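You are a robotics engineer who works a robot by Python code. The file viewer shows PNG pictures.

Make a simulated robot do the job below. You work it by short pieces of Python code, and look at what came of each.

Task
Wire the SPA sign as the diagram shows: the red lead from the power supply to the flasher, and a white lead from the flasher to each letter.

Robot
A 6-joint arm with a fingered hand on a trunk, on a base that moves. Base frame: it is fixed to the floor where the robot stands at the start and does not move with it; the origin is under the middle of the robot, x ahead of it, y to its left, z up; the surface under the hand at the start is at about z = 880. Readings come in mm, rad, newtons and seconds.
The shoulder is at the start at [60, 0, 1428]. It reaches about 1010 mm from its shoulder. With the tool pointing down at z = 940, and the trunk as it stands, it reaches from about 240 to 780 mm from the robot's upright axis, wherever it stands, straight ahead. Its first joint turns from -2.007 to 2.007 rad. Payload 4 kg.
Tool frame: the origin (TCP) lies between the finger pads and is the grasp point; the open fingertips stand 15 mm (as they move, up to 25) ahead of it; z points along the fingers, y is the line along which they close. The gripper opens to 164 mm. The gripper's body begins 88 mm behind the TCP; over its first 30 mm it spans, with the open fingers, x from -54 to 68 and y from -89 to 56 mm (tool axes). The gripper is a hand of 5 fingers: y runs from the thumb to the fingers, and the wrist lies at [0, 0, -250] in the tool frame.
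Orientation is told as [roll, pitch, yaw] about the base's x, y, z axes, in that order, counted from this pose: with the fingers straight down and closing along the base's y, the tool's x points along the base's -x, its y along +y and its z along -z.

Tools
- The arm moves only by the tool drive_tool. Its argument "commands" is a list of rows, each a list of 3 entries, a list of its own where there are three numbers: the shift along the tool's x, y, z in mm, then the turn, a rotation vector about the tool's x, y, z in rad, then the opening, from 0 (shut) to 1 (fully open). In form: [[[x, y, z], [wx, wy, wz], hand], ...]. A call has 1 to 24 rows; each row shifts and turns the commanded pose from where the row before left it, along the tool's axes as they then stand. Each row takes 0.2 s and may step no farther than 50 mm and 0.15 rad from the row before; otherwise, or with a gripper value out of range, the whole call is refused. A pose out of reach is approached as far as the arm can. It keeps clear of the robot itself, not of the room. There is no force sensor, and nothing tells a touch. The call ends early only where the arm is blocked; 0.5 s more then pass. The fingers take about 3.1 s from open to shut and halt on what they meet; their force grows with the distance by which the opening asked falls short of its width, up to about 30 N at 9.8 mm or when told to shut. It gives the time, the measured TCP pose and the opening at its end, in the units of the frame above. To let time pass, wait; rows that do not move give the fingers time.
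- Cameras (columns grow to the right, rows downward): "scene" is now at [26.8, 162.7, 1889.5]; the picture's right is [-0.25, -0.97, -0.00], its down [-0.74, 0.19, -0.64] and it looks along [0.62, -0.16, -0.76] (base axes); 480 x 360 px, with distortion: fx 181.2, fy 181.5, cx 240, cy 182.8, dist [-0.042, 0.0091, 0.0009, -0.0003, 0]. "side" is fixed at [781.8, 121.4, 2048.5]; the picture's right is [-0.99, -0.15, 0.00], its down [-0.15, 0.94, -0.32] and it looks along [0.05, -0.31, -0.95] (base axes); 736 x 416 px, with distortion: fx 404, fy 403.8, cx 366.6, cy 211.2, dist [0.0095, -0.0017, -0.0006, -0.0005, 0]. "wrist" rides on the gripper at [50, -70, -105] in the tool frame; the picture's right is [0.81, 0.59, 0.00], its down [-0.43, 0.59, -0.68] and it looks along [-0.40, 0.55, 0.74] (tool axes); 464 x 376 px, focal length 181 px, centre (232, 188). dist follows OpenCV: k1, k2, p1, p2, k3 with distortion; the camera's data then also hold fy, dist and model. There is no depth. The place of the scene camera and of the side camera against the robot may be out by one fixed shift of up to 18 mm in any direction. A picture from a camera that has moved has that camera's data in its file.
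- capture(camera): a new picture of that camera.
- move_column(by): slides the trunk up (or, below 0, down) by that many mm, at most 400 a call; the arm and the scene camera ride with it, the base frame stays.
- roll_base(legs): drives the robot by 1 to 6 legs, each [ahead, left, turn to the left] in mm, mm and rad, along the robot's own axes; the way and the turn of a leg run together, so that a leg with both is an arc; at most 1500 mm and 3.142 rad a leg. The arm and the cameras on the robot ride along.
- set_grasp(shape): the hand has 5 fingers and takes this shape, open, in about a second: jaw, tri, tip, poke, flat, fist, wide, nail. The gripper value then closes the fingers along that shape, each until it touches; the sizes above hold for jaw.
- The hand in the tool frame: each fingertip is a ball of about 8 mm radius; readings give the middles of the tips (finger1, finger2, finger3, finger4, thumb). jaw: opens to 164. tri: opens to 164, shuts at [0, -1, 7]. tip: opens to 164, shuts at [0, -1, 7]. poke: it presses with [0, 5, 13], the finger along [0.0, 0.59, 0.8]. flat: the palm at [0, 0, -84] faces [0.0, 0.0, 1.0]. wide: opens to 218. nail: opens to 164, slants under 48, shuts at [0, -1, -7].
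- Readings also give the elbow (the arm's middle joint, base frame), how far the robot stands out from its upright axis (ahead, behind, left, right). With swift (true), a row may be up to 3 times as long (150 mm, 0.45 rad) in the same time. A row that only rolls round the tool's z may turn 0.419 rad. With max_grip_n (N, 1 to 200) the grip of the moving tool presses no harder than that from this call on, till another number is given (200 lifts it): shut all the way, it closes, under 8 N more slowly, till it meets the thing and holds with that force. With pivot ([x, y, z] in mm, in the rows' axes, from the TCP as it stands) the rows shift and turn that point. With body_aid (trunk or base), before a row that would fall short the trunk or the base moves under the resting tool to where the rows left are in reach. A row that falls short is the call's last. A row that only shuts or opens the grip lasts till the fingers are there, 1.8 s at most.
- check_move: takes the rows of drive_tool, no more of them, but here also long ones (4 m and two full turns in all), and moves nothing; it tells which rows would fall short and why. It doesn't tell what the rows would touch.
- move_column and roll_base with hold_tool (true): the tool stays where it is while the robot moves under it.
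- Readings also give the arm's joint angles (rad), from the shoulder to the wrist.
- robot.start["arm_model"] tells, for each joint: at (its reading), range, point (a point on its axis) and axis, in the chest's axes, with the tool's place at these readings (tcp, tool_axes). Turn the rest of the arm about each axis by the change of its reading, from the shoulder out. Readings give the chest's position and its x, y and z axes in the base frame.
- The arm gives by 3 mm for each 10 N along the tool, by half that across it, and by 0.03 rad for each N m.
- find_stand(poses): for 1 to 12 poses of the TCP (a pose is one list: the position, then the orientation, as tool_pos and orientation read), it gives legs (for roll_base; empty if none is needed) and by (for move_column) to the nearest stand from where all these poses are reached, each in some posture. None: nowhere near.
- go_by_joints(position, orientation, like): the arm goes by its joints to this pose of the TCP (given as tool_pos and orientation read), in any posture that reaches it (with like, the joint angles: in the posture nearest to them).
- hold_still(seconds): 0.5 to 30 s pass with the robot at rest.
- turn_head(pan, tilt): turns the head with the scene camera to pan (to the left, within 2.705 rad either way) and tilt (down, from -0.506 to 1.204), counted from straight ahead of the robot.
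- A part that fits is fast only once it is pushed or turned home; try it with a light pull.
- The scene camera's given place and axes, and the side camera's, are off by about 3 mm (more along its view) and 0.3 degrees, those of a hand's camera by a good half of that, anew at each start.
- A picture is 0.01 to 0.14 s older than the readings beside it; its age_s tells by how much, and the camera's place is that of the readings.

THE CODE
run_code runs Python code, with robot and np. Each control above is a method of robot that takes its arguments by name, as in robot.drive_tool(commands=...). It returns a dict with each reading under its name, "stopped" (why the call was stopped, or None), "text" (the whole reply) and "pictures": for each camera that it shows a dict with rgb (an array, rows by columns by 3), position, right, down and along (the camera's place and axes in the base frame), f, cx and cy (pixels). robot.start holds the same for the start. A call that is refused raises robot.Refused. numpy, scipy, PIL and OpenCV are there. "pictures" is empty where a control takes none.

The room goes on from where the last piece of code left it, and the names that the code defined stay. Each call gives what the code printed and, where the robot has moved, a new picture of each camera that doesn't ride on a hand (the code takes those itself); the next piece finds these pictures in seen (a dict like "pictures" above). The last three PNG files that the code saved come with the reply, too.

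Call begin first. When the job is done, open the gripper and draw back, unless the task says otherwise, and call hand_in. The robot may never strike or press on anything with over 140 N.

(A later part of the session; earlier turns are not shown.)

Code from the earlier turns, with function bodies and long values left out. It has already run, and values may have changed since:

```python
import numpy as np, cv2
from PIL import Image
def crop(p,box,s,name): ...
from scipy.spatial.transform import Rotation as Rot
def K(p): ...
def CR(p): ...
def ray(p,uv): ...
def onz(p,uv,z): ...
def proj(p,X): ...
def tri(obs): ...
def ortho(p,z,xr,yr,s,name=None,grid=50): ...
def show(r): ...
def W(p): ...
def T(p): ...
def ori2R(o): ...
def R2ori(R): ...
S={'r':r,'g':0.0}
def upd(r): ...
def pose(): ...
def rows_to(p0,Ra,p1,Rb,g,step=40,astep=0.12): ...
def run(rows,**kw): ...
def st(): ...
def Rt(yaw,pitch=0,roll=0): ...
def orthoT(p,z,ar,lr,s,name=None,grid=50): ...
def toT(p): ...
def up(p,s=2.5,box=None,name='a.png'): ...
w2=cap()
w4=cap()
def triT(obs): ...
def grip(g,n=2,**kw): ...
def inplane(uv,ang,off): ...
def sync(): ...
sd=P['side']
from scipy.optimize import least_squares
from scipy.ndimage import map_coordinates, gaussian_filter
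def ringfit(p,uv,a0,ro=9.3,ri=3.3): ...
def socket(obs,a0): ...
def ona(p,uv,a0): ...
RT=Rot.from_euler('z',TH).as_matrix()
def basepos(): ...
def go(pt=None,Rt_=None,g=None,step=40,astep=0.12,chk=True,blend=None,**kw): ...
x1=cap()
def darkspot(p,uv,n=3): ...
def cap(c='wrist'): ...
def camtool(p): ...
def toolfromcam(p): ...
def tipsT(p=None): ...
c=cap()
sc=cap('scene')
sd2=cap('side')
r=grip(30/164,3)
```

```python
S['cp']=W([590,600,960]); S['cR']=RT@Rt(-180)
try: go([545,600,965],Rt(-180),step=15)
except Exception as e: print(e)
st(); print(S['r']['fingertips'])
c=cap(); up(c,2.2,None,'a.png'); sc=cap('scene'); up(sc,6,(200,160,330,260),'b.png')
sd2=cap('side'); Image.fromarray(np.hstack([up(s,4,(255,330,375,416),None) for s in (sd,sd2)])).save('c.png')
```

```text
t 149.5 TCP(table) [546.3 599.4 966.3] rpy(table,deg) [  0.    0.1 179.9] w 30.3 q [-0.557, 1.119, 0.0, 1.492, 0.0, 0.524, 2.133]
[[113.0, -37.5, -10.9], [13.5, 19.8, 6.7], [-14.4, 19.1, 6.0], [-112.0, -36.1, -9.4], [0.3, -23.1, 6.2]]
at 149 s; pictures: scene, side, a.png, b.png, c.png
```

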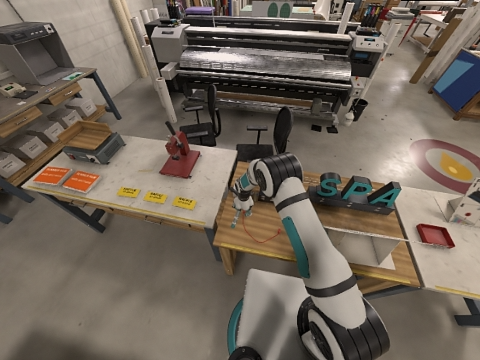

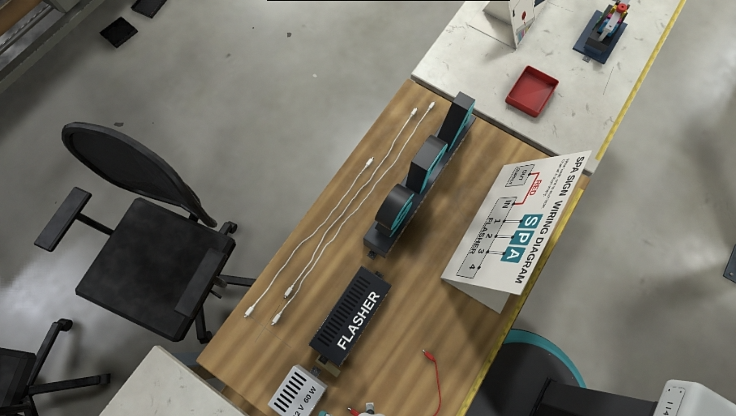

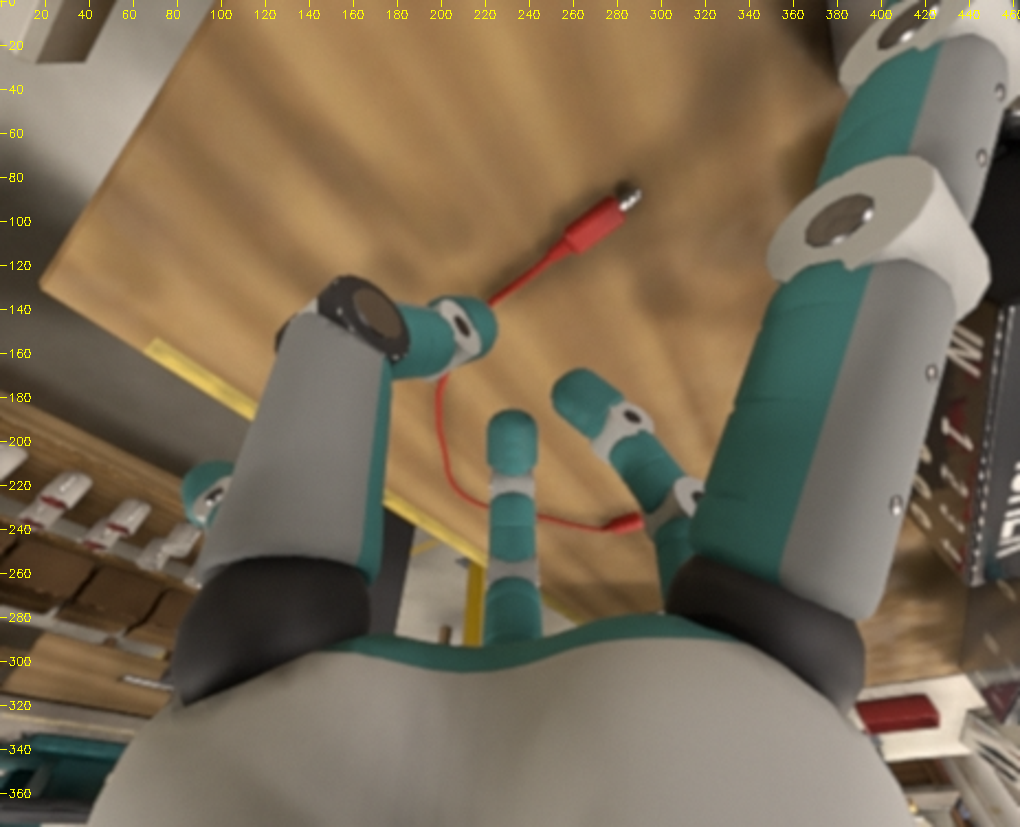

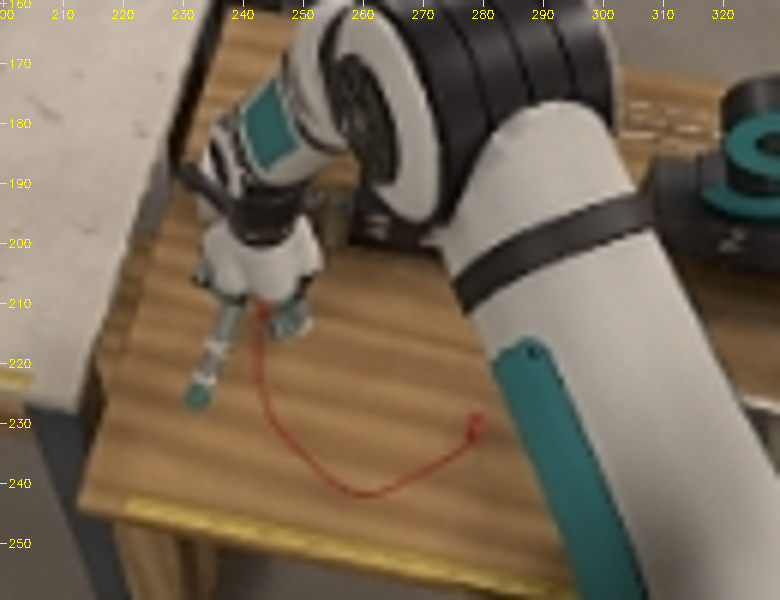

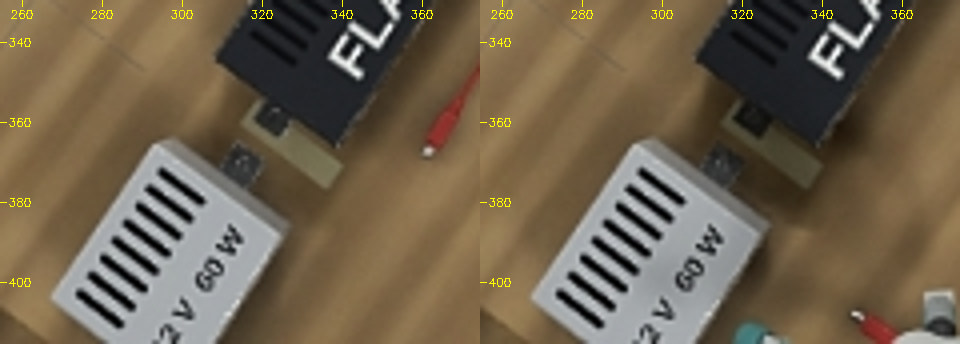

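```python
ZT=881.0
BOX={'supply':([688,582,ZT],[792,703,955.5]),'flasher':([686,268,ZT],[792,526,955.5]),
     'signbase':([743,-312,ZT],[830,203,955.5]),'letters':([760,-305,955],[812,190,1120]),
     'table':([350,-375,840],[1026,722,ZT]),'tableL':([400,745,840],[1100,2200,900]),'tableR':([350,-1800,840],[1030,-385,885])}
CARD=dict(l=(-258,170),bot=(592,ZT),top=(445,1152),back=395)
def dbox(X,lo,hi):
    q=np.maximum(np.array(lo)-X,X-np.array(hi)); return np.linalg.norm(np.maximum(q,0),axis=1)+np.minimum(q.max(1),0)
def dcard(X):
    A=np.array(CARD['bot']);B=np.array(CARD['top']);C=np.array([CARD['back'],ZT]); Q=X[:,[0,2]]
    def seg(A,B):
        t=np.clip((Q-A)@(B-A)/((B-A)@(B-A)),0,1); return np.linalg.norm(Q-A-t[:,None]*(B-A),axis=1)
    d=np.minimum(seg(A,B),seg(B,C))
    cr=lambda A,B:(B-A)[0]*(Q-A)[:,1]-(B-A)[1]*(Q-A)[:,0]
    ins=(cr(A,B)>0)&(cr(B,C)>0)&(Q[:,1]>ZT); d=np.where(ins,-d,d)
    dl=np.maximum(CARD['l'][0]-X[:,1],X[:,1]-CARD['l'][1])
    return np.where((d>0)|(dl>0),np.hypot(np.maximum(d,0),np.maximum(dl,0)),np.maximum(d,dl))
ANG=[-18,54,126,198,-90]
def handpts(tips):
    pts=[];nm=[]
    for i,tp in enumerate(np.array(tips,float)):
        e=np.array([np.cos(np.radians(ANG[i])),np.sin(np.radians(ANG[i])),0]); r=tp@e
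        pip=e*np.interp(r,[0,23,90,118],[48,53,68,77])+[0,0,np.interp(r,[0,23,90,118],[-37,-40,-46,-51])]
        dip=e*np.interp(r,[0,23,90,118],[17,36,86,102])+[0,0,tp[2]-np.interp(r,[0,23,90,118],[14,17,21,15])]
        base=e*44+[0,0,-88]
        for a,b,ra,rb,n in((tp,dip,8,8.3,3),(dip,pip,8.3,10.5,4),(pip,base,10.5,12,4)):
            for t in np.arange(n)/n: pts.append([*(a+(b-a)*t),ra+(rb-ra)*t]); nm.append(['f1','f2','f3','f4','T'][i]+('tip' if a is tp and t==0 else ''))
    for z,r in((-110,56),(-150,45),(-190,42),(-220,44),(-250,52)): pts.append([0,0,z,r]); nm.append('palm' if z>-160 else 'wrist')
    pts.append([54,-75,-113,22]); nm.append('cam'); pts.append([40,-56,-150,14]); nm.append('cam')
    return np.array(pts),nm
def clear(pt,R,tips=None,chest=None,n=3):
    "table-frame pose -> smallest gaps"
    tips=S['r']['fingertips'] if tips is None else tips
    H,nm=handpts(tips); X=pt+H[:,:3]@R.T; rad=H[:,3]
    ch=T(S['r']['chest position']) if chest is None else np.array(chest,float)
    sh=ch+59.4*T(np.array(S['r']['chest axes'])[0]); w=pt+R@[0,0,-250]; v=w-sh; D=min(np.linalg.norm(v),760.5)
    u=v/np.linalg.norm(v); upv=np.array([0,0,1.])-u*u[2]; upv/=np.linalg.norm(upv)
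    x=(D*D+354.9**2-406.1**2)/(2*D); el=sh+u*x+upv*np.sqrt(max(354.9**2-x*x,0))
    F=np.array([w+(el-w)*t for t in np.linspace(.08,1,12)]); X=np.vstack([X,F]); rad=np.r_[rad,np.linspace(46,66,12)]; nm=nm+['forearm']*12
    out=[]
    for k,d in [(k,dbox(X,*b)) for k,b in BOX.items()]+[('card',dcard(X))]:
        d=d-rad; i=d.argmin(); out.append((round(float(d[i]),1),k,nm[i]))
    return sorted(out)[:n]
def triTips(w,sq=0):
    r=w/2+8; ro=118-sq
    return [[ro*.951,-ro*.309,np.interp(ro,[90,95,108,118],[7,4.5,-3,-10])],[r*.588,r*.809,6.5],[-r*.588,r*.809,6.5],[-ro*.951,-ro*.309,np.interp(ro,[90,95,108,118],[7,4.5,-3,-10])],[0,-r,6.5]]
def pathclear(p0,Ra,p1,Rb,tips=None):
    rv=Rot.from_matrix(Ra.T@Rb).as_rotvec(); n=int(max(2,np.linalg.norm(p1-p0)/10,np.linalg.norm(rv)/0.05))
    return min(clear(p0+(p1-p0)*t,Ra@Rot.from_rotvec(rv*t).as_matrix(),tips,n=1)[0] for t in np.linspace(0,1,n+1)[1:])
_go=go
def go(pt=None,Rt_=None,g=None,margin=5,**kw):
    p0,Ra=T(S['cp']),RT.T@S['cR']
    p1=p0 if pt is None else np.array(pt,float); Rb=Ra if Rt_ is None else Rt_
    if margin is not None:
        c=pathclear(p0,Ra,p1,Rb); c0=clear(p0,Ra,n=1)[0]
        if c[0]<margin and c[0]<c0[0]-0.01: raise Exception('clearance %s'%(c,))
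    return _go(p1,Rb,g,**kw)
def R2(yaw,tau,roll=0):
    "two-finger grip: plug heading yaw (deg, table), hand leaned back by tau"
    return Rot.from_euler('z',yaw,degrees=True).as_matrix()@Rot.from_euler('x',roll,degrees=True).as_matrix()@Rt(90,-tau)
print(np.round(R2(0,50),2))
print(clear(np.array([590,600,896.5]),Rt(-180),triTips(30)))
PIN=np.array([0,18.0,6.5])
for tau in (45,50,55,60,65):
    R=R2(0,tau)
    print(tau,'pick',clear(np.array([590,600,889.])-R@PIN,R,triTips(38)))
    for sq in (0,10,24):
        tp=triTips(28,sq); tp[4]=[0,-3,5]
        print('   sq',sq,'flasher',clear(np.array([686-20,438,919.])-R@PIN,R,tp,n=2),'sign',clear(np.array([743-20,-47,919.])-R@PIN,R,tp,chest=[0,-47,1428],n=3))
```

```text
[[-0.   -0.64  0.77]
 [-1.    0.    0.  ]
 [-0.   -0.77 -0.64]]
[(-22.2, 'supply', 'f1tip'), (1.0, 'table', 'f2tip'), (61.4, 'flasher', 'f2')]
45 pick [(-2.7, 'table', 'f2tip'), (43.1, 'tableL', 'f4tip'), (58.2, 'supply', 'Ttip')]
   sq 0 flasher [(-3.4, 'flasher', 'T'), (26.6, 'supply', 'f4tip')] sign [(-3.4, 'signbase', 'T'), (2.2, 'letters', 'f1tip'), (25.6, 'card', 'wrist')]
   sq 10 flasher [(-3.4, 'flasher', 'T'), (30.1, 'table', 'f2tip')] sign [(-3.4, 'signbase', 'T'), (-0.6, 'letters', 'f1tip'), (25.6, 'card', 'wrist')]
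   sq 24 flasher [(-10.2, 'flasher', 'f1tip'), (30.1, 'table', 'f2tip')] sign [(-10.2, 'signbase', 'f1tip'), (-2.9, 'letters', 'f4tip'), (25.6, 'card', 'wrist')]
50 pick [(-2.9, 'table', 'f2tip'), (44.7, 'tableL', 'f4tip'), (61.1, 'supply', 'Ttip')]
   sq 0 flasher [(-0.3, 'flasher', 'Ttip'), (27.5, 'supply', 'f4tip')] sign [(-0.3, 'signbase', 'Ttip'), (3.9, 'card', 'wrist'), (6.6, 'letters', 'f1tip')]
   sq 10 flasher [(-0.3, 'flasher', 'Ttip'), (30.2, 'table', 'f2tip')] sign [(-0.3, 'signbase', 'Ttip'), (3.3, 'letters', 'f1tip'), (3.9, 'card', 'wrist')]
   sq 24 flasher [(-7.5, 'flasher', 'f1tip'), (30.2, 'table', 'f2tip')] sign [(-7.5, 'signbase', 'f1tip'), (-0.1, 'letters', 'f4tip'), (3.9, 'card', 'wrist')]
55 pick [(-3.1, 'table', 'f2tip'), (46.1, 'tableL', 'f4tip'), (64.2, 'supply', 'Ttip')]
   sq 0 flasher [(1.2, 'flasher', 'Ttip'), (28.6, 'supply', 'f4tip')] sign [(-17.2, 'card', 'wrist'), (1.2, 'signbase', 'Ttip'), (11.3, 'letters', 'f4tip')]
   sq 10 flasher [(1.2, 'flasher', 'Ttip'), (30.2, 'table', 'f2tip')] sign [(-17.2, 'card', 'wrist'), (1.2, 'signbase', 'Ttip'), (7.3, 'letters', 'f1tip')]
   sq 24 flasher [(-5.1, 'flasher', 'f1tip'), (30.2, 'table', 'f2tip')] sign [(-17.2, 'card', 'wrist'), (-5.1, 'signbase', 'f1tip'), (3.2, 'letters', 'f1tip')]
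60 pick [(-3.4, 'table', 'f2'), (47.2, 'tableL', 'f4tip'), (67.5, 'supply', 'Ttip')]
   sq 0 flasher [(2.8, 'flasher', 'Ttip'), (29.1, 'table', 'f2')] sign [(-37.5, 'card', 'wrist'), (2.8, 'signbase', 'Ttip'), (16.1, 'letters', 'f4tip')]
   sq 10 flasher [(2.8, 'flasher', 'Ttip'), (29.1, 'table', 'f2')] sign [(-37.5, 'card', 'wrist'), (2.8, 'signbase', 'Ttip'), (11.5, 'letters', 'f1tip')]
   sq 24 flasher [(-3.0, 'flasher', 'f1tip'), (29.1, 'table', 'f2')] sign [(-37.5, 'card', 'wrist'), (-3.0, 'signbase', 'f1tip'), (6.8, 'letters', 'f1tip')]
65 pick [(-5.9, 'table', 'f2'), (47.9, 'tableL', 'f4tip'), (71.0, 'supply', 'Ttip')]
   sq 0 flasher [(4.5, 'flasher', 'Ttip'), (24.7, 'table', 'f2')] sign [(-56.9, 'card', 'wrist'), (4.5, 'signbase', 'Ttip'), (20.9, 'letters', 'f4tip')]
   sq 10 flasher [(4.5, 'flasher', 'Ttip'), (24.7, 'table', 'f2')] sign [(-56.9, 'card', 'wrist'), (4.5, 'signbase', 'Ttip'), (15.9, 'letters', 'f4tip')]
   sq 24 flasher [(-1.1, 'flasher', 'f1tip'), (24.7, 'table', 'f2')] sign [(-56.9, 'card', 'wrist'), (-1.1, 'signbase', 'f4tip'), (10.5, 'letters', 'f4tip')]
at 149 s; pictures: none, as the robot has not moved
```

```python
c0=cap(); up(c0,10,(240,70,310,130),'b.png')
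pf=T(onz(c0,(281.5,92.8),886.2)); pb=T(onz(c0,(259.5,109.8),886.2)); print(pf,pb,np.degrees(np.arctan2(*(pf-pb)[[1,0]])))
def PINw(w): return np.array([0,0.809*(w/2+8),6.3])
R=R2(0,55)
go([500,590,1050],Rt(-180))
go([500,590,1050],R2(0,0)); st()
go(np.array([570,600,960.])-R@PINw(44),R,44/164); st()
c=cap(); up(c,2.2,None,'a.png')
```

```text
[604.24518461 602.09089418 886.2       ] [579.80324544 600.75717189 886.2       ] 3.123358894491938
Traceback (most recent call last):
  File "code25", line 7, in <module>
    go([500,590,1050],R2(0,0)); st()
    ~~^^^^^^^^^^^^^^^^^^^^^^^^
  File "code24", line 57, in go
    return _go(p1,Rb,g,**kw)
  File "code14", line 11, in go
    if 'every row is in reach' not in t: raise Exception(t)
                                         ^^^^^^^^^^^^^^^^^^
Exception: would fall short: row 9, 10, 11, 12, 13, 14 (row 9: joint 6 at its end (1 is at the shoulder); short by 1.0 mm and 0.122 rad; another posture of the arm reaches the last pose; with body_aid the robot looks for a place from which the rows are in reach)
fingertips at the last pose, as now bent (base frame): [[686.0, 209.0, 1061.0], [677.0, 322.0, 1043.0], [688.0, 348.0, 1044.0], [779.0, 414.0, 1060.0], [721.0, 317.0, 1044.0]]
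at 150 s; pictures: scene, side, b.png
```

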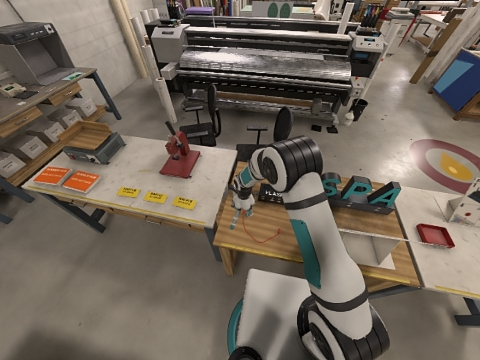

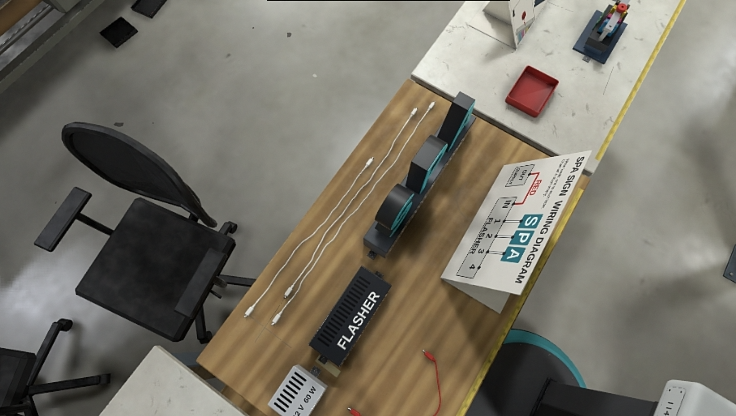

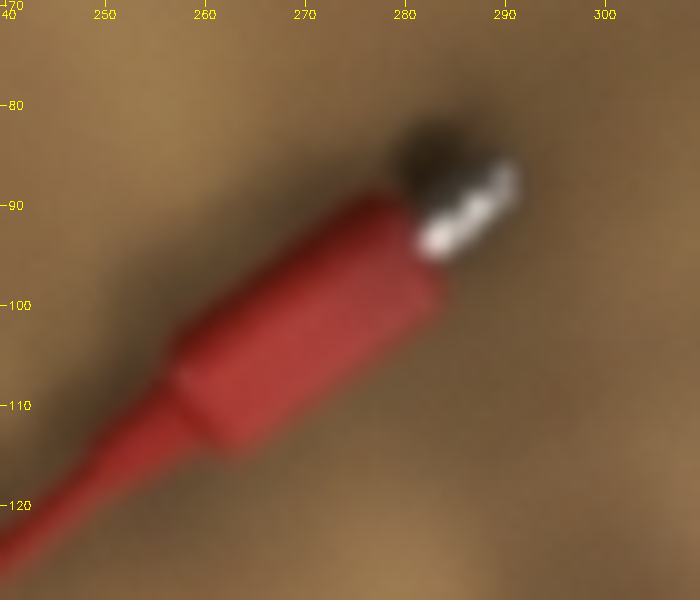

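```python
AM=robot.start['arm_model']; JI=[0,1,3,4,5,6]
AT=np.array(AM['at']);PT=np.array(AM['point']);AX=np.array(AM['axis']);RG=np.array(AM['range'])
TA=np.array(AM['tool_axes']).T; U_,_,V_=np.linalg.svd(TA); TA=U_@V_
def chestT():
    r=S['r']; A=np.array(r['chest axes']).T; U_,_,V_=np.linalg.svd(A); return T(r['chest position']),RT.T@U_@V_
def fk(q,ch=None):
    c,CA=chestT() if ch is None else ch
    p=np.array(AM['tcp'],float);R=TA.copy()
    for j in JI[::-1]:
        M=Rot.from_rotvec(AX[j]/np.linalg.norm(AX[j])*(q[j]-AT[j])).as_matrix(); p=PT[j]+M@(p-PT[j]); R=M@R
    return c+CA@p,CA@R
def ik(p,R,q0,ch=None):
    ch=chestT() if ch is None else ch
    def f(x):
        q=np.zeros(7);q[JI]=x; a,B=fk(q,ch); return np.r_[(a-p)/200,Rot.from_matrix(B@R.T).as_rotvec()]
    s=least_squares(f,np.array(q0,float)[JI],method='lm'); q=np.zeros(7);q[JI]=s.x
    return q,np.linalg.norm(s.fun)
def iks(p,R,ch=None):
    q,e=ik(p,R,[-np.arctan2(p[1]-(ch or chestT())[0][1],p[0]),1.0,0,1.4,0.5,0.7,0],ch)
    if e>1e-3: return []
    out=[]
    for fl in (0,1):
        z=q.copy()
        if fl: z[4]+=np.pi;z[5]*=-1;z[6]+=np.pi
        z=(z+np.pi)%(2*np.pi)-np.pi
        out.append((round(float(np.minimum(z-RG[:,0],RG[:,1]-z)[JI].min()),2),np.round(z,3)))
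    return sorted(out,key=lambda t:-t[1][5])
q=np.array(S['r']['joint angles']); a,B=fk(q); print(q,a,T(pose()[0]),Rot.from_matrix(B.T@RT.T@pose()[1]).magnitude())
for nm_,pp in (('pick',[585,601,889]),('OUT',[666,643,919]),('IN',[666,498,919]),('1',[666,438,919]),('3',[666,352,919]),('S',[723,122,919]),('P',[723,-47,919]),('A',[723,-217,919])):
    R=R2(0,55 if pp[1]>200 else 50); print(nm_,iks(np.array(pp)-R@PIN,R))
```

```text
[-0.588  0.853  0.     1.758  0.     0.524  2.162] [ 499.75746818  591.28829957 1050.96065904] [ 501.73165391  591.03170597 1051.        ] 0.0010971662424648831
pick [(0.55, array([-0.75 ,  1.408,  0.   ,  1.599, -2.316,  0.865, -0.118])), (-0.02, array([-0.75 ,  1.408,  0.   ,  1.599,  0.825, -0.865,  3.024]))]
OUT [(0.67, array([-0.703,  1.412,  0.   ,  1.363, -2.189,  0.71 , -0.361])), (0.22, array([-0.703,  1.412,  0.   ,  1.363,  0.953, -0.71 ,  2.78 ]))]
IN [(0.24, array([-0.459,  1.33 ,  0.   ,  1.65 , -2.62 ,  0.819, -0.095])), (-0.05, array([-0.459,  1.33 ,  0.   ,  1.65 ,  0.522, -0.819,  3.047]))]
1 [(0.08, array([-0.334,  1.316,  0.   ,  1.722, -2.779,  0.863, -0.042])), (-0.1, array([-0.334,  1.316,  0.   ,  1.722,  0.363, -0.863,  3.1  ]))]
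3 [(-0.14, array([-0.135,  1.306,  0.   ,  1.781, -2.999,  0.907, -0.006])), (-0.13, array([-0.135,  1.306,  0.   ,  1.781,  0.143, -0.907,  3.135]))]
S [(0.21, array([0.35 , 1.337, 0.   , 1.502, 2.656, 0.597, 0.185])), (0.05, array([ 0.35 ,  1.337,  0.   ,  1.502, -0.485, -0.597, -2.957]))]
P [(0.83, array([0.624, 1.458, 0.   , 1.165, 2.034, 0.523, 0.619])), (0.48, array([ 0.624,  1.458,  0.   ,  1.165, -1.107, -0.523, -2.523]))]
A []
at 150 s; pictures: none, as the robot has not moved
```

```python
def goj(pt,R,g=None,branch=0,margin=15,dry=False,step=35,astep=0.11):
    sols=iks(np.array(pt,float),R); m,q1=sols[branch]
    assert m>0.04,sols
    q0,_=ik(T(S['cp']),RT.T@S['cR'],S['r']['joint angles']); q1,_=ik(np.array(pt,float),R,q1)
    ch=chestT()
    for n in range(2,200):
        Ps=[fk(q0+(q1-q0)*t,ch) for t in np.linspace(0,1,n+1)]
        if max(np.linalg.norm(a[0]-b[0]) for a,b in zip(Ps,Ps[1:]))<step and max(Rot.from_matrix(a[1].T@b[1]).magnitude() for a,b in zip(Ps,Ps[1:]))<astep: break
    cl=min(clear(p,Rr,n=1)[0] for p,Rr in Ps[1:]); c0=clear(*Ps[0],n=1)[0]
    print('joint path',n,'rows; least gap',cl,'q',np.round(q1,2))
    if dry: return Ps
    if cl[0]<margin and cl[0]<c0[0]: raise Exception('clearance')
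    if g is None: g=S['g']
    S['g']=g
    rows=[[(a[1].T@(b[0]-a[0])).tolist(),Rot.from_matrix(a[1].T@b[1]).as_rotvec().tolist(),float(g)] for a,b in zip(Ps,Ps[1:])]
    r=run(rows); p,Rm=pose(); p1=W(pt); Rb=RT@R; e=np.linalg.norm(p-p1)
    S['cp']=p1+0.6*(p-p1); S['cR']=Rb@Rot.from_rotvec(0.6*Rot.from_matrix(Rb.T@Rm).as_rotvec()).as_matrix()
    if e>8 or r.get('stopped'): sync(); print(r['text']); raise Exception('deviation')
    return r
R=R2(3,55)
goj(np.array([570,600,1020.])-R@PINw(44),R,44/164); st()
go(np.array([570,600,925.])-R@PINw(44),R); st()
c=cap(); up(c,2.2,None,'a.png'); up(c,8,(180,100,300,220),'b.png')
```

```text
joint path 43 rows; least gap (89.1, 'table', 'f1tip') q [-0.75  1.02  0.    1.94 -2.35  0.83 -0.15]
t 159.8 TCP(table) [ 577.6  600.7 1042.7] rpy(table,deg) [-55.1   0.2  93.3] w 44.3 q [-0.75, 1.023, 0.0, 1.946, -2.351, 0.834, -0.154]
t 160.9 TCP(table) [578.9 601.1 949.5] rpy(table,deg) [-54.9  -0.2  93.2] w 44.3 q [-0.747, 1.281, 0.0, 1.758, -2.398, 0.881, -0.079]
at 161 s; pictures: scene, side, a.png, b.png
```

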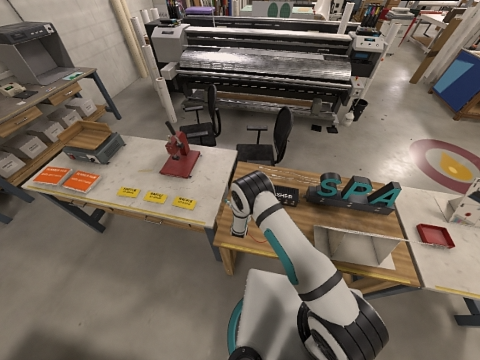

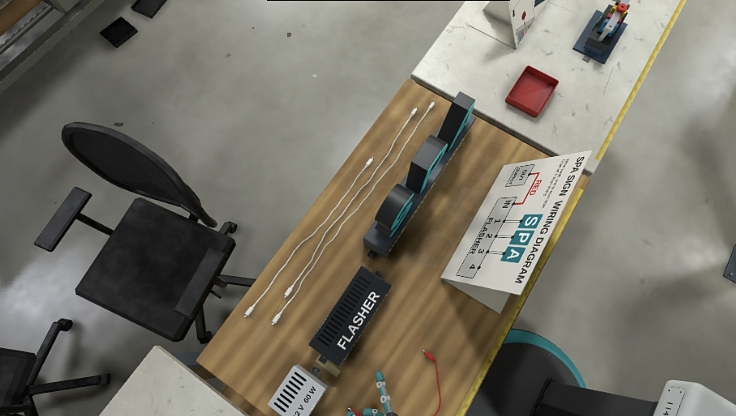

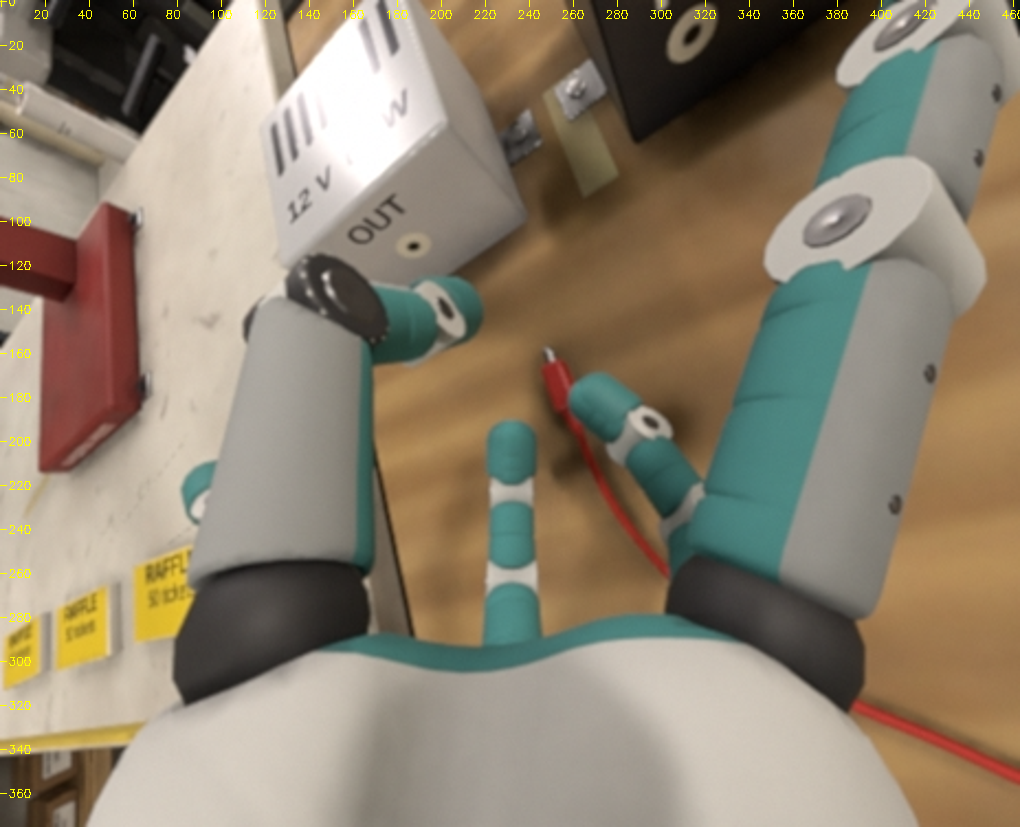

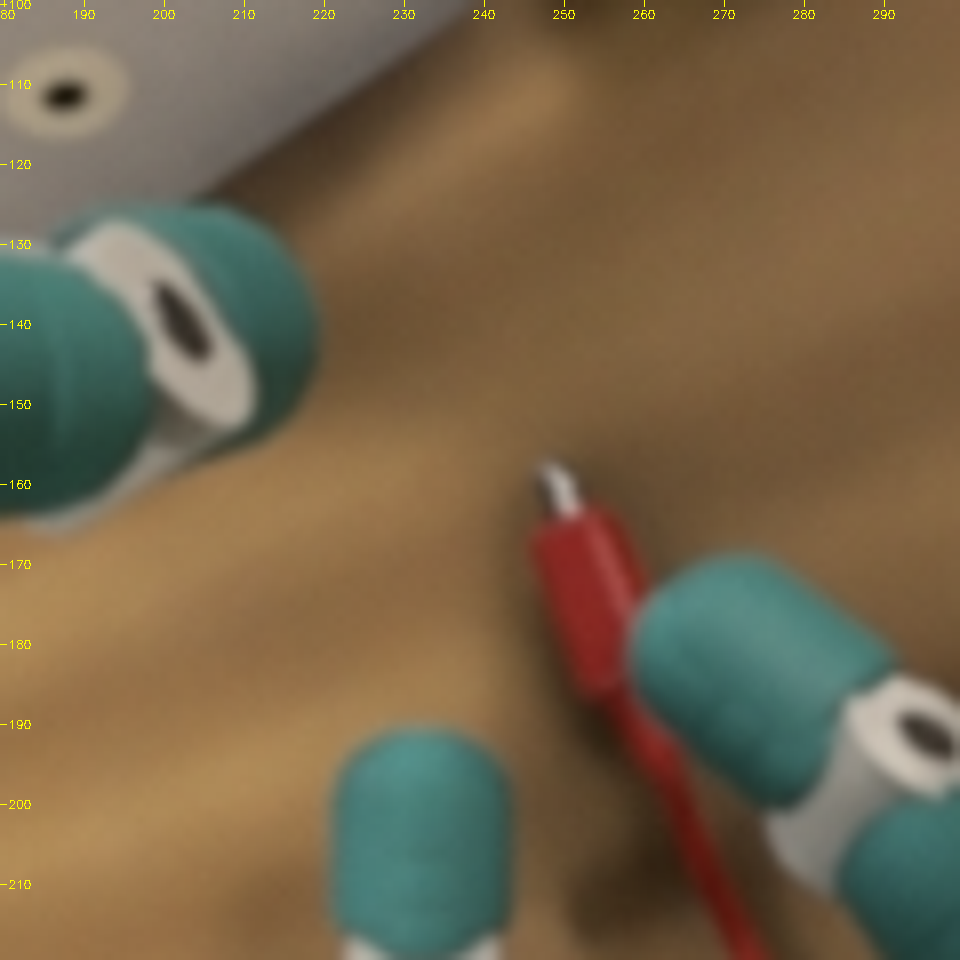

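```python
PL=dict(L=24.5,w=10.5,bl=9.5,br=2.75,rl=10.5,rr=3.2)
def plugR(yaw,pitch=0,roll=0): return Rot.from_euler('ZYX',[yaw,-pitch,roll],degrees=True).as_matrix()
def rsq(w,rc=2.0,n=4):
    h=w/2-rc; o=[]
    for k,(sy,sz) in enumerate(((1,1),(-1,1),(-1,-1),(1,-1))):
        for t in np.linspace(0,np.pi/2,n): o.append([sy*h+rc*np.cos(t+k*np.pi/2),sz*h+rc*np.sin(t+k*np.pi/2)])
    return np.array(o)
def circ(r,n=16): t=np.arange(n)*2*np.pi/n; return np.c_[r*np.cos(t),r*np.sin(t)]
def prism(secs): return np.vstack([np.c_[np.full(len(s),x),s] for x,s in secs])
def plugparts(pl=None):
    pl=pl or PL   # origin: centre of the front face, x toward the tip
    return [prism([(0,rsq(pl['w']-1.5)),(-1,rsq(pl['w'])),(-pl['L']+1,rsq(pl['w'])),(-pl['L'],rsq(pl['w']-1.5))]),
            prism([(-pl['L'],circ(pl['rr'])),(-pl['L']-pl['rl'],circ(2.2))]),
            prism([(0,circ(pl['br'])),(pl['bl']-1,circ(pl['br'])),(pl['bl'],circ(pl['br']-1))])]
def overlay(q,box,s,plugs=(),balls=(),rings=(),name='a.png',gain=1.0):
    p=dict(q); p['rgb']=np.clip(q['rgb'].astype(float)*gain,0,255).astype('u1')
    im=up(p,s,box,None); to=lambda uv:((uv+0.5-np.array(box[:2]))*s).astype(np.int32)
    for o,Rp in plugs:
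        for part in plugparts(): cv2.polylines(im,[cv2.convexHull(to(proj(q,o+part@Rp.T)))],True,(0,255,0),1)
    for b in balls:
        v=b-q['position']; v/=np.linalg.norm(v); e1=np.cross(v,[0,0,1.]);e1/=np.linalg.norm(e1);e2=np.cross(v,e1); cc=circ(8,32)
        cv2.polylines(im,[to(proj(q,b+cc[:,:1]*e1+cc[:,1:]*e2))],True,(255,255,0),1)
    for o in rings:
        for rr in (3.25,9.5): cv2.polylines(im,[to(proj(q,np.array(o)+np.c_[np.zeros(32),circ(rr,32)]))],True,(0,255,255),1)
    if name: Image.fromarray(im).save(name)
    return im
def soft(q,polys,box,ss=4,sig=0.9):
    m=np.zeros(((box[3]-box[1])*ss,(box[2]-box[0])*ss),'u1')
    for X in polys:
        uv=((proj(q,X)+0.5-np.array(box[:2]))*ss-0.5)*16
        cv2.fillConvexPoly(m,cv2.convexHull(np.round(uv).astype(np.int32)),255,cv2.LINE_AA,4)
    m=cv2.resize(m.astype('f4')/255,(box[2]-box[0],box[3]-box[1]),interpolation=cv2.INTER_AREA)
    return gaussian_filter(m,sig)
def redness(rgb):
    a=rgb.astype(float)+4; return np.clip(((a[...,0]-a[...,1])/(a[...,0]+a[...,1])-0.2)/(0.58-0.2),0,1)
def tealmask(rgb):
    a=rgb.astype(float); return cv2.dilate(((a[...,1]-a[...,0])>6).astype('u1'),np.ones((5,5),'u1'))>0
def fitred(q,o,yaw,free=(0,1,3),pl=None,pitch=0,roll=0):
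    x0=np.array([*o,yaw,pitch,roll],float); free=list(free)
    uv=proj(q,x0[:3]+np.vstack(plugparts(pl)[:2])@plugR(*x0[3:]).T); box=[int(uv[:,0].min()-6),int(uv[:,1].min()-6),int(uv[:,0].max()+7),int(uv[:,1].max()+7)]
    sub=q['rgb'][box[1]:box[3],box[0]:box[2]]; ob=redness(sub); wt=~tealmask(sub)
    def f(y):
        x=x0.copy(); x[free]+=y; Rp=plugR(*x[3:]); parts=plugparts(pl)[:2]+[prism([(-34,circ(2)),(-55,circ(2))])]
        return ((soft(q,[x[:3]+p@Rp.T for p in parts],box)-ob)*wt).ravel()
    y=np.zeros(len(free))
    for it in range(12):
        r0=f(y); J=np.array([(f(y+0.4*e)-f(y-0.4*e))/0.8 for e in np.eye(len(y))]).T
        y=y-np.linalg.solve(J.T@J+1e-3*np.eye(len(y)),J.T@r0)
    x=x0.copy(); x[free]+=y; return x,float((f(y)**2).sum())
for nm_,pic,o,yw in (('c0',c0,[604,602,886.2],3),('c',c,[604,602,886.2],3),('w2',w2,[637,495,886.2],90),('w4',w4,[637,495,886.2],90),('x1',x1,[637,495,886.2],90)):
    for w in (9.5,10,10.5,11):
        PL['w']=w; o[2]=ZT+w/2
        x,e=fitred(toT(pic),o,yw); print(nm_,w,np.round(x,1),round(e,1))
PL['w']=10; x,e=fitred(toT(c),[604,602,886],3)
q=toT(c); tp,tR=toolfromcam(c)
overlay(q,(175,100,295,220),8,[(x[:3],plugR(*x[3:]))],T(tp+c['tips'][[1,2,4]]@tR.T),[[688,643.3,916]])
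```

```text
c0 9.5 [602.8 602.3 885.8   2.7   0.    0. ] 31.5
c0 10 [602.8 602.2 886.    2.3   0.    0. ] 34.2
c0 10.5 [602.8 602.1 886.2   2.1   0.    0. ] 39.6
c0 11 [602.8 602.1 886.5   1.9   0.    0. ] 47.8
c 9.5 [602.5 602.7 885.8   1.4   0.    0. ] 15.0
c 10 [602.2 602.4 886.    1.1   0.    0. ] 14.8
c 10.5 [602.  602.1 886.2   1.    0.    0. ] 15.4
c 11 [601.7 601.9 886.5   0.9   0.    0. ] 17.0
w2 9.5 [637.8 494.8 885.8  90.3   0.    0. ] 15.4
w2 10 [637.8 494.8 886.   90.1   0.    0. ] 16.9
w2 10.5 [637.8 494.7 886.2  89.6   0.    0. ] 20.2
w2 11 [637.4 494.6 886.5  90.    0.    0. ] 25.6
w4 9.5 [637.3 493.8 885.8  90.2   0.    0. ] 16.0
w4 10 [637.2 493.9 886.   89.9   0.    0. ] 18.6
w4 10.5 [637.  494.  886.2  90.2   0.    0. ] 23.0
w4 11 [637.1 494.  886.5  89.6   0.    0. ] 29.1
x1 9.5 [638.3 494.6 885.8  90.5   0.    0. ] 18.9
x1 10 [638.5 494.6 886.   89.4   0.    0. ] 21.1
x1 10.5 [638.4 494.6 886.2  89.3   0.    0. ] 24.9
x1 11 [637.7 494.5 886.5  90.5   0.    0. ] 29.9
at 161 s; pictures: a.png
```

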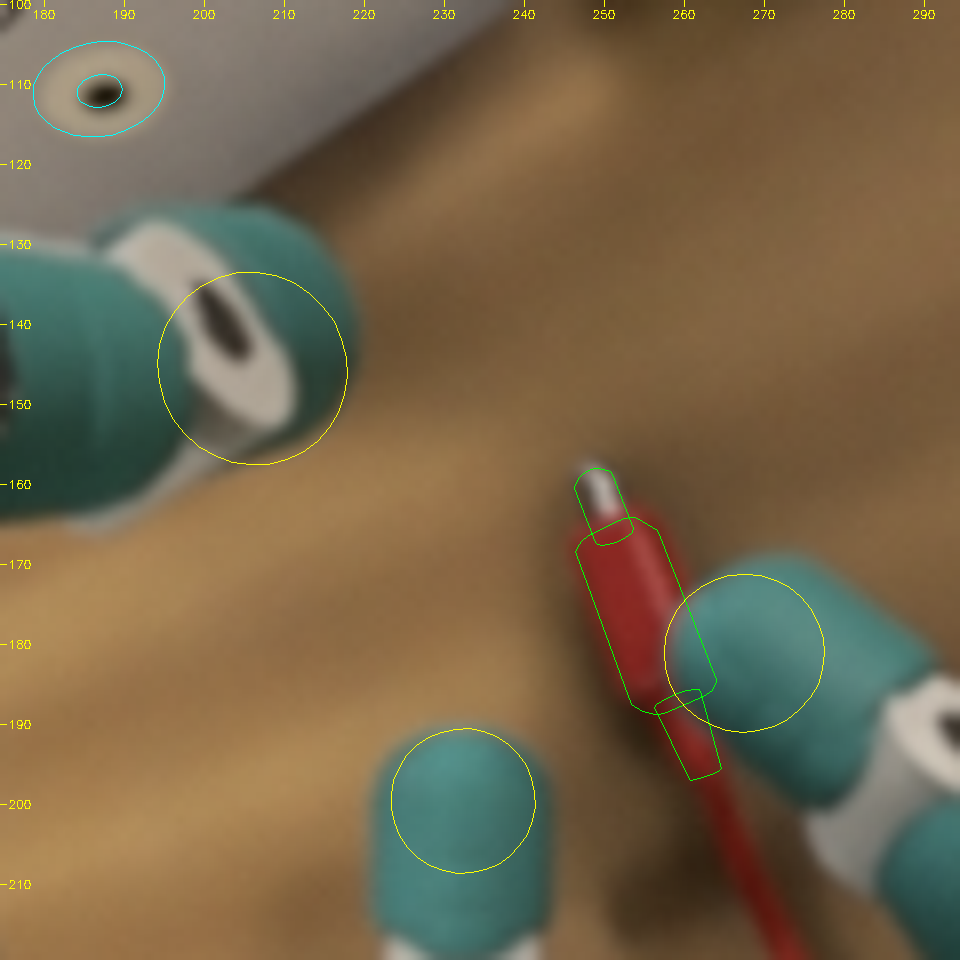

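```python
PL['w']=10
def view(c,plugs=(),rings=(),box=(190,120,300,220),s=6,name=None,gain=1.0):
    return overlay(toT(c),box,s,plugs,(),rings,name,gain)
def mid23():
    t=tipsT(); return np.round((t[1]+t[2])/2,1)
R=R2(2,55); pin=np.array([584,601.7,889.5])
go(pin+[0,0,8]-R@PINw(44),R); print(mid23())
go(pin+[0,0,1.5]-R@PINw(44),R,margin=None); print(mid23()); c1=cap()
go(pin+[0,0,2.0]-R@PINw(44),R,36/164,margin=None); grip(36/164,2)
go(pin+[0,0,0.5]-R@PINw(36),R,margin=None); print(mid23(),S['r']['fingertips']); c2=cap()
grip(31/164,3)
go(pin+[0,0,0]-R@PINw(31),R,margin=None); print(mid23(),S['r']['fingertips']); c3=cap()
Image.fromarray(np.hstack([view(c,s=4.5) for c in (c1,c2,c3)])).save('a.png')
```

```text
[585.9 602.4 896.6]
[584.2 601.9 891.1]
[584.6 601.3 891.4] [[111.9, -35.5, -10.9], [15.5, 19.7, 5.8], [-15.1, 19.7, 7.3], [-112.1, -37.2, -10.5], [0.1, -25.8, 7.0]]
[582.2 600.6 890.3] [[112.5, -36.8, -11.2], [13.3, 17.9, 5.6], [-13.2, 18.2, 5.6], [-113.3, -37.6, -11.1], [0.6, -22.8, 5.7]]
at 166 s; pictures: scene, side, a.png
```

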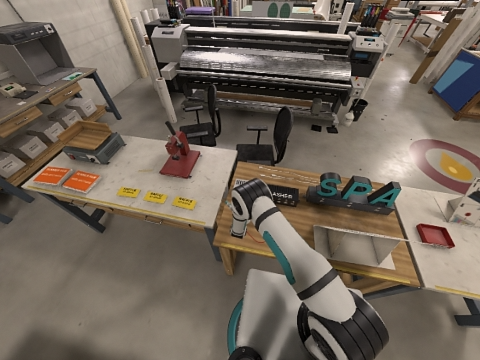

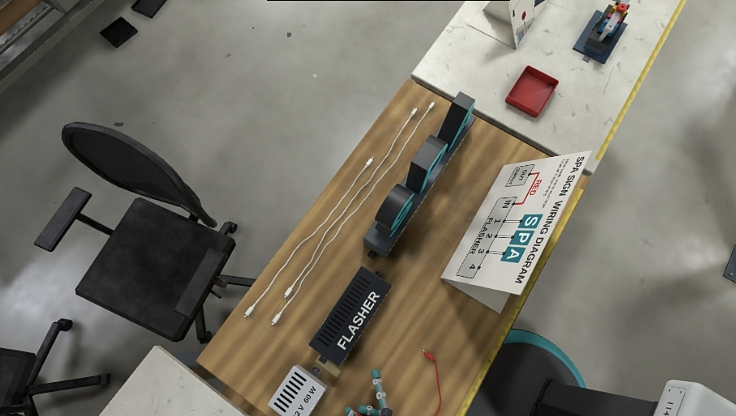

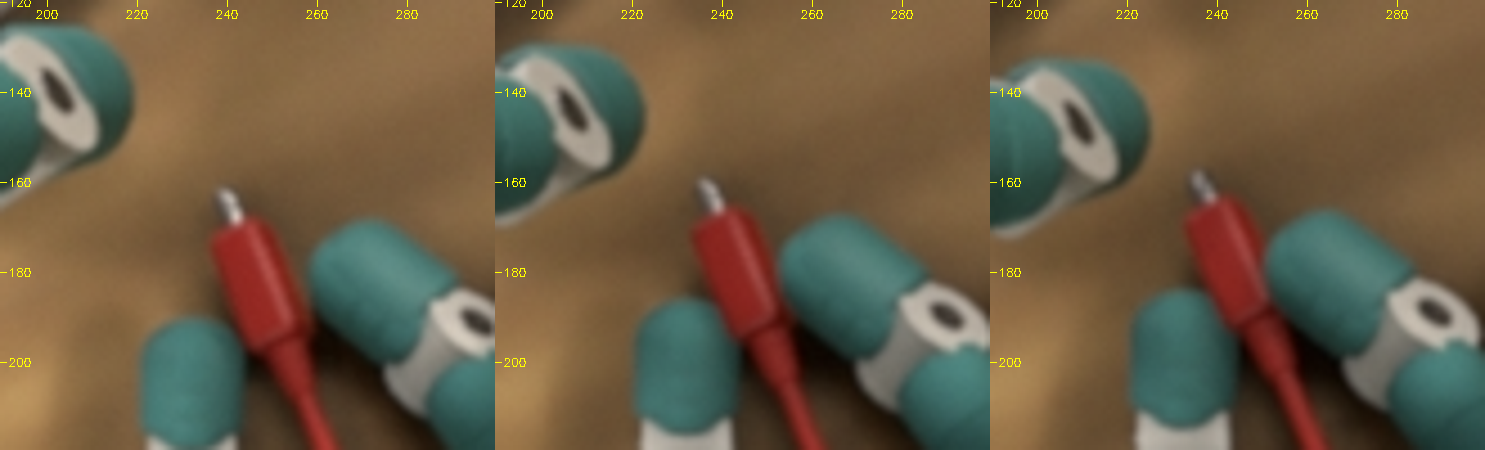

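```python
for dz in (-1,-2):
    go(pin+[1,0,dz]-R@PINw(31),R,margin=None); print(mid23(),S['r']['fingertips'],np.round(T(pose()[0]-S['cp']),1))
c1=cap()
r=grip(24/164,3,max_grip_n=12); print(mid23(),r['gripper_width'],r['fingertips']); c2=cap()
r=grip(18/164,3); print(mid23(),r['gripper_width'],r['fingertips']); c3=cap()
Image.fromarray(np.hstack([view(c,s=4.5) for c in (c1,c2,c3)])).save('a.png')
```

```text
[584.9 601.3 891.8] [[112.5, -36.8, -11.2], [14.5, 17.1, 6.4], [-14.4, 17.8, 6.5], [-113.3, -37.6, -11.1], [0.6, -22.8, 5.7]] [-1.  -0.4  2.1]
[584.8 601.6 890.5] [[112.5, -36.8, -11.2], [13.4, 18.5, 7.0], [-14.1, 18.6, 7.5], [-113.3, -37.6, -11.1], [0.6, -22.8, 5.7]] [-1.1 -0.6  3.1]
[587.  601.7 889.9] 24.9 [[109.8, -36.7, -7.1], [13.0, 15.1, 6.6], [-13.3, 15.1, 7.2], [-109.8, -36.2, -8.6], [0.2, -18.6, 4.6]]
[589.  600.2 897.3] 20.6 [[94.8, -30.8, 3.1], [12.1, 8.3, 4.3], [-11.7, 7.8, 4.8], [-92.9, -30.3, 2.4], [0.2, -8.8, 1.4]]
at 171 s; pictures: scene, side, a.png
```

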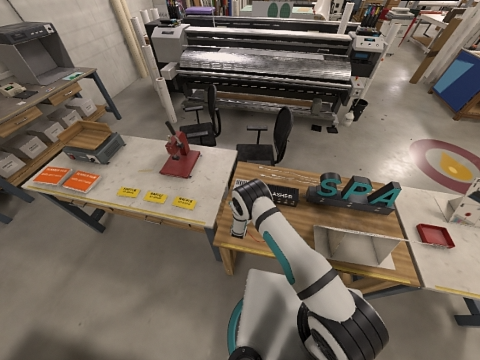

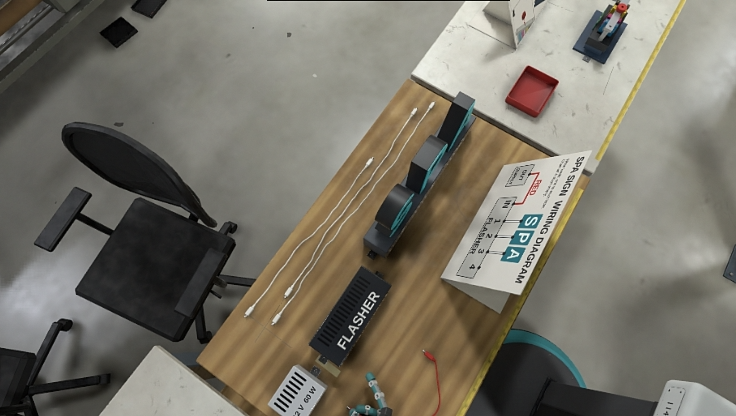

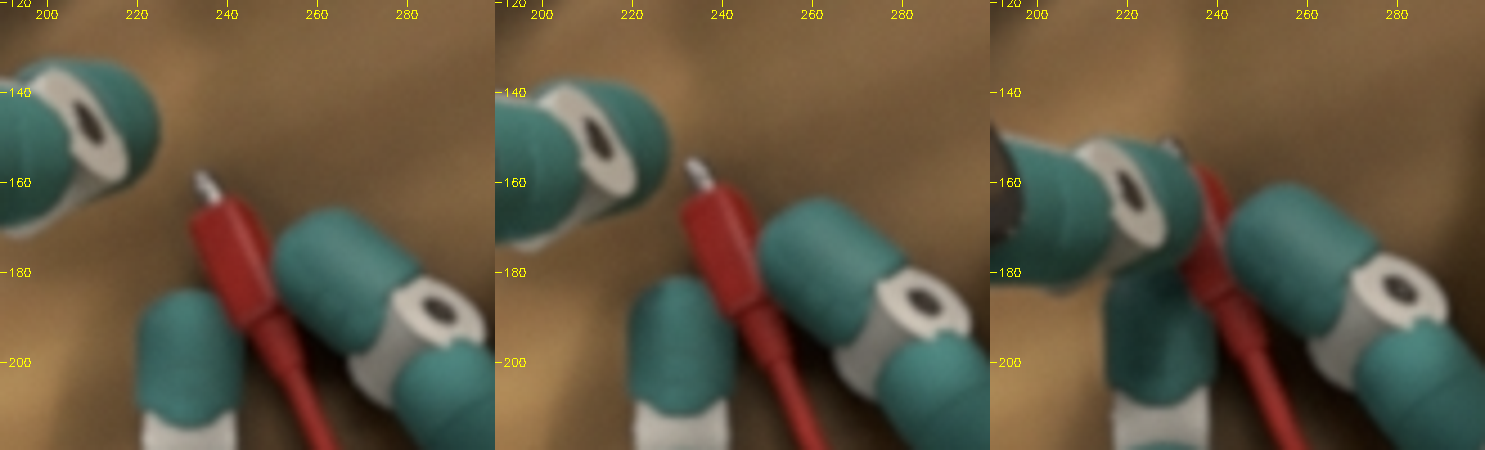

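```python
p=T(S['cp']); go(p+[0,0,25],R,step=8,margin=None); upd(robot.hold_still(seconds=1)); print(mid23(),S['r']['gripper_width'],S['r']['fingertips']); c1=cap()
up(c1,10,(195,125,285,215),'a.png')
sd2=cap('side'); up(sd2,8,(320,356,420,416),'b.png')
```

```text
[588.6 601.3 914.9] 18.6 [[112.9, -36.7, -10.4], [11.9, 13.4, 6.8], [-11.2, 14.1, 6.2], [-112.5, -36.6, -11.4], [0.0, -17.1, 7.2]]
at 173 s; pictures: scene, side, a.png, b.png
```

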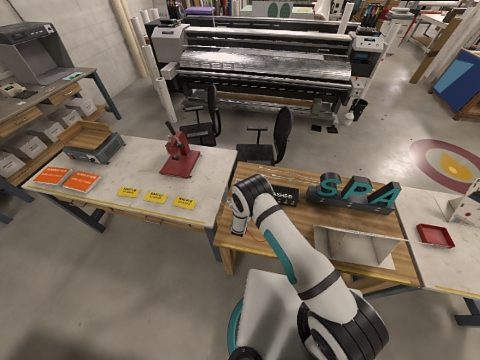

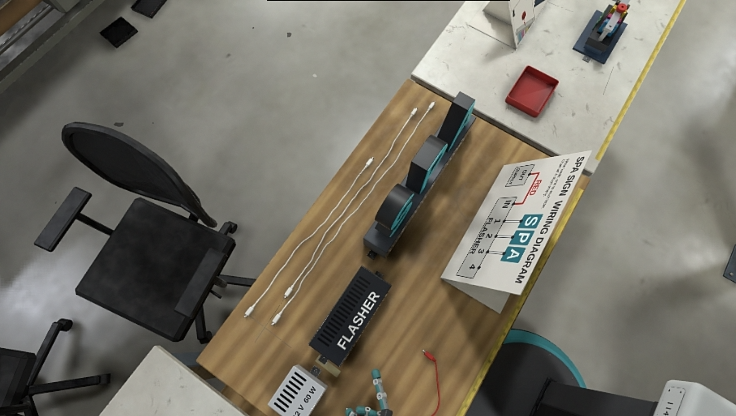

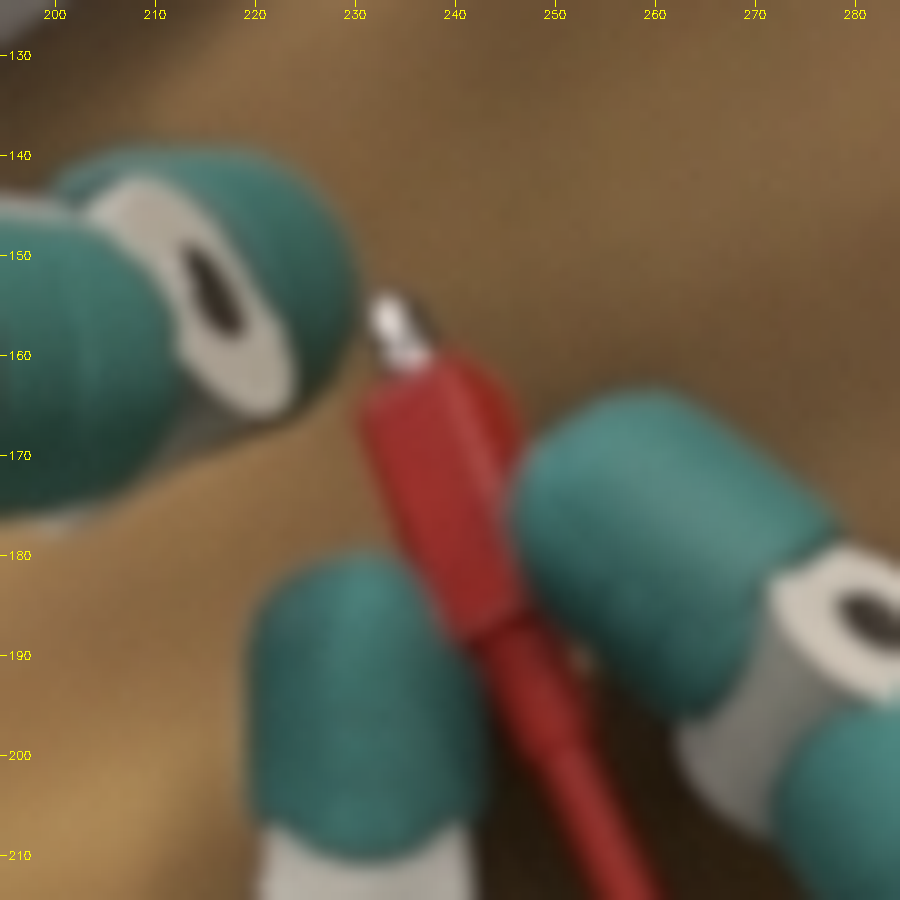

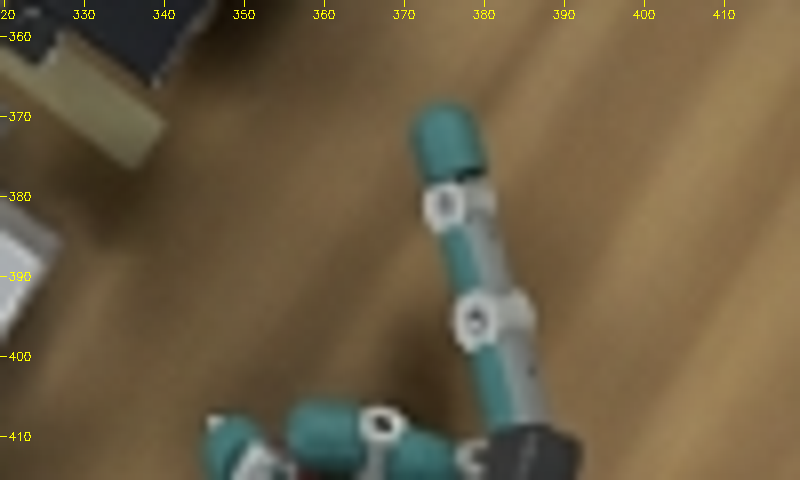

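```python
cs=[c1]
for w in (13,8,3):
    r=grip(w/164,4,max_grip_n=3); r=upd(robot.hold_still(seconds=1.0)); print(w,mid23(),r['gripper_width'],r['fingertips']); cs.append(cap())
Image.fromarray(np.vstack([np.hstack([view(c,box=(195,125,285,215),s=6) for c in pr]) for pr in (cs[:2],cs[2:])])).save('a.png')
```

```text
13 [589.  601.7 915.1] 19.7 [[105.9, -35.1, -5.2], [12.3, 13.2, 7.6], [-12.4, 13.5, 6.0], [-101.7, -32.7, -1.9], [0.0, -13.9, 4.6]]
8 [589.  601.7 915.1] 19.7 [[105.9, -35.1, -5.2], [12.3, 13.2, 7.6], [-12.4, 13.5, 6.0], [-101.7, -32.7, -1.9], [0.0, -13.9, 4.6]]
3 [589.  601.7 915.1] 19.7 [[105.9, -35.1, -5.2], [12.3, 13.2, 7.6], [-12.4, 13.5, 6.0], [-101.7, -32.7, -1.9], [0.0, -13.9, 4.6]]
at 194 s; pictures: scene, side, a.png
```

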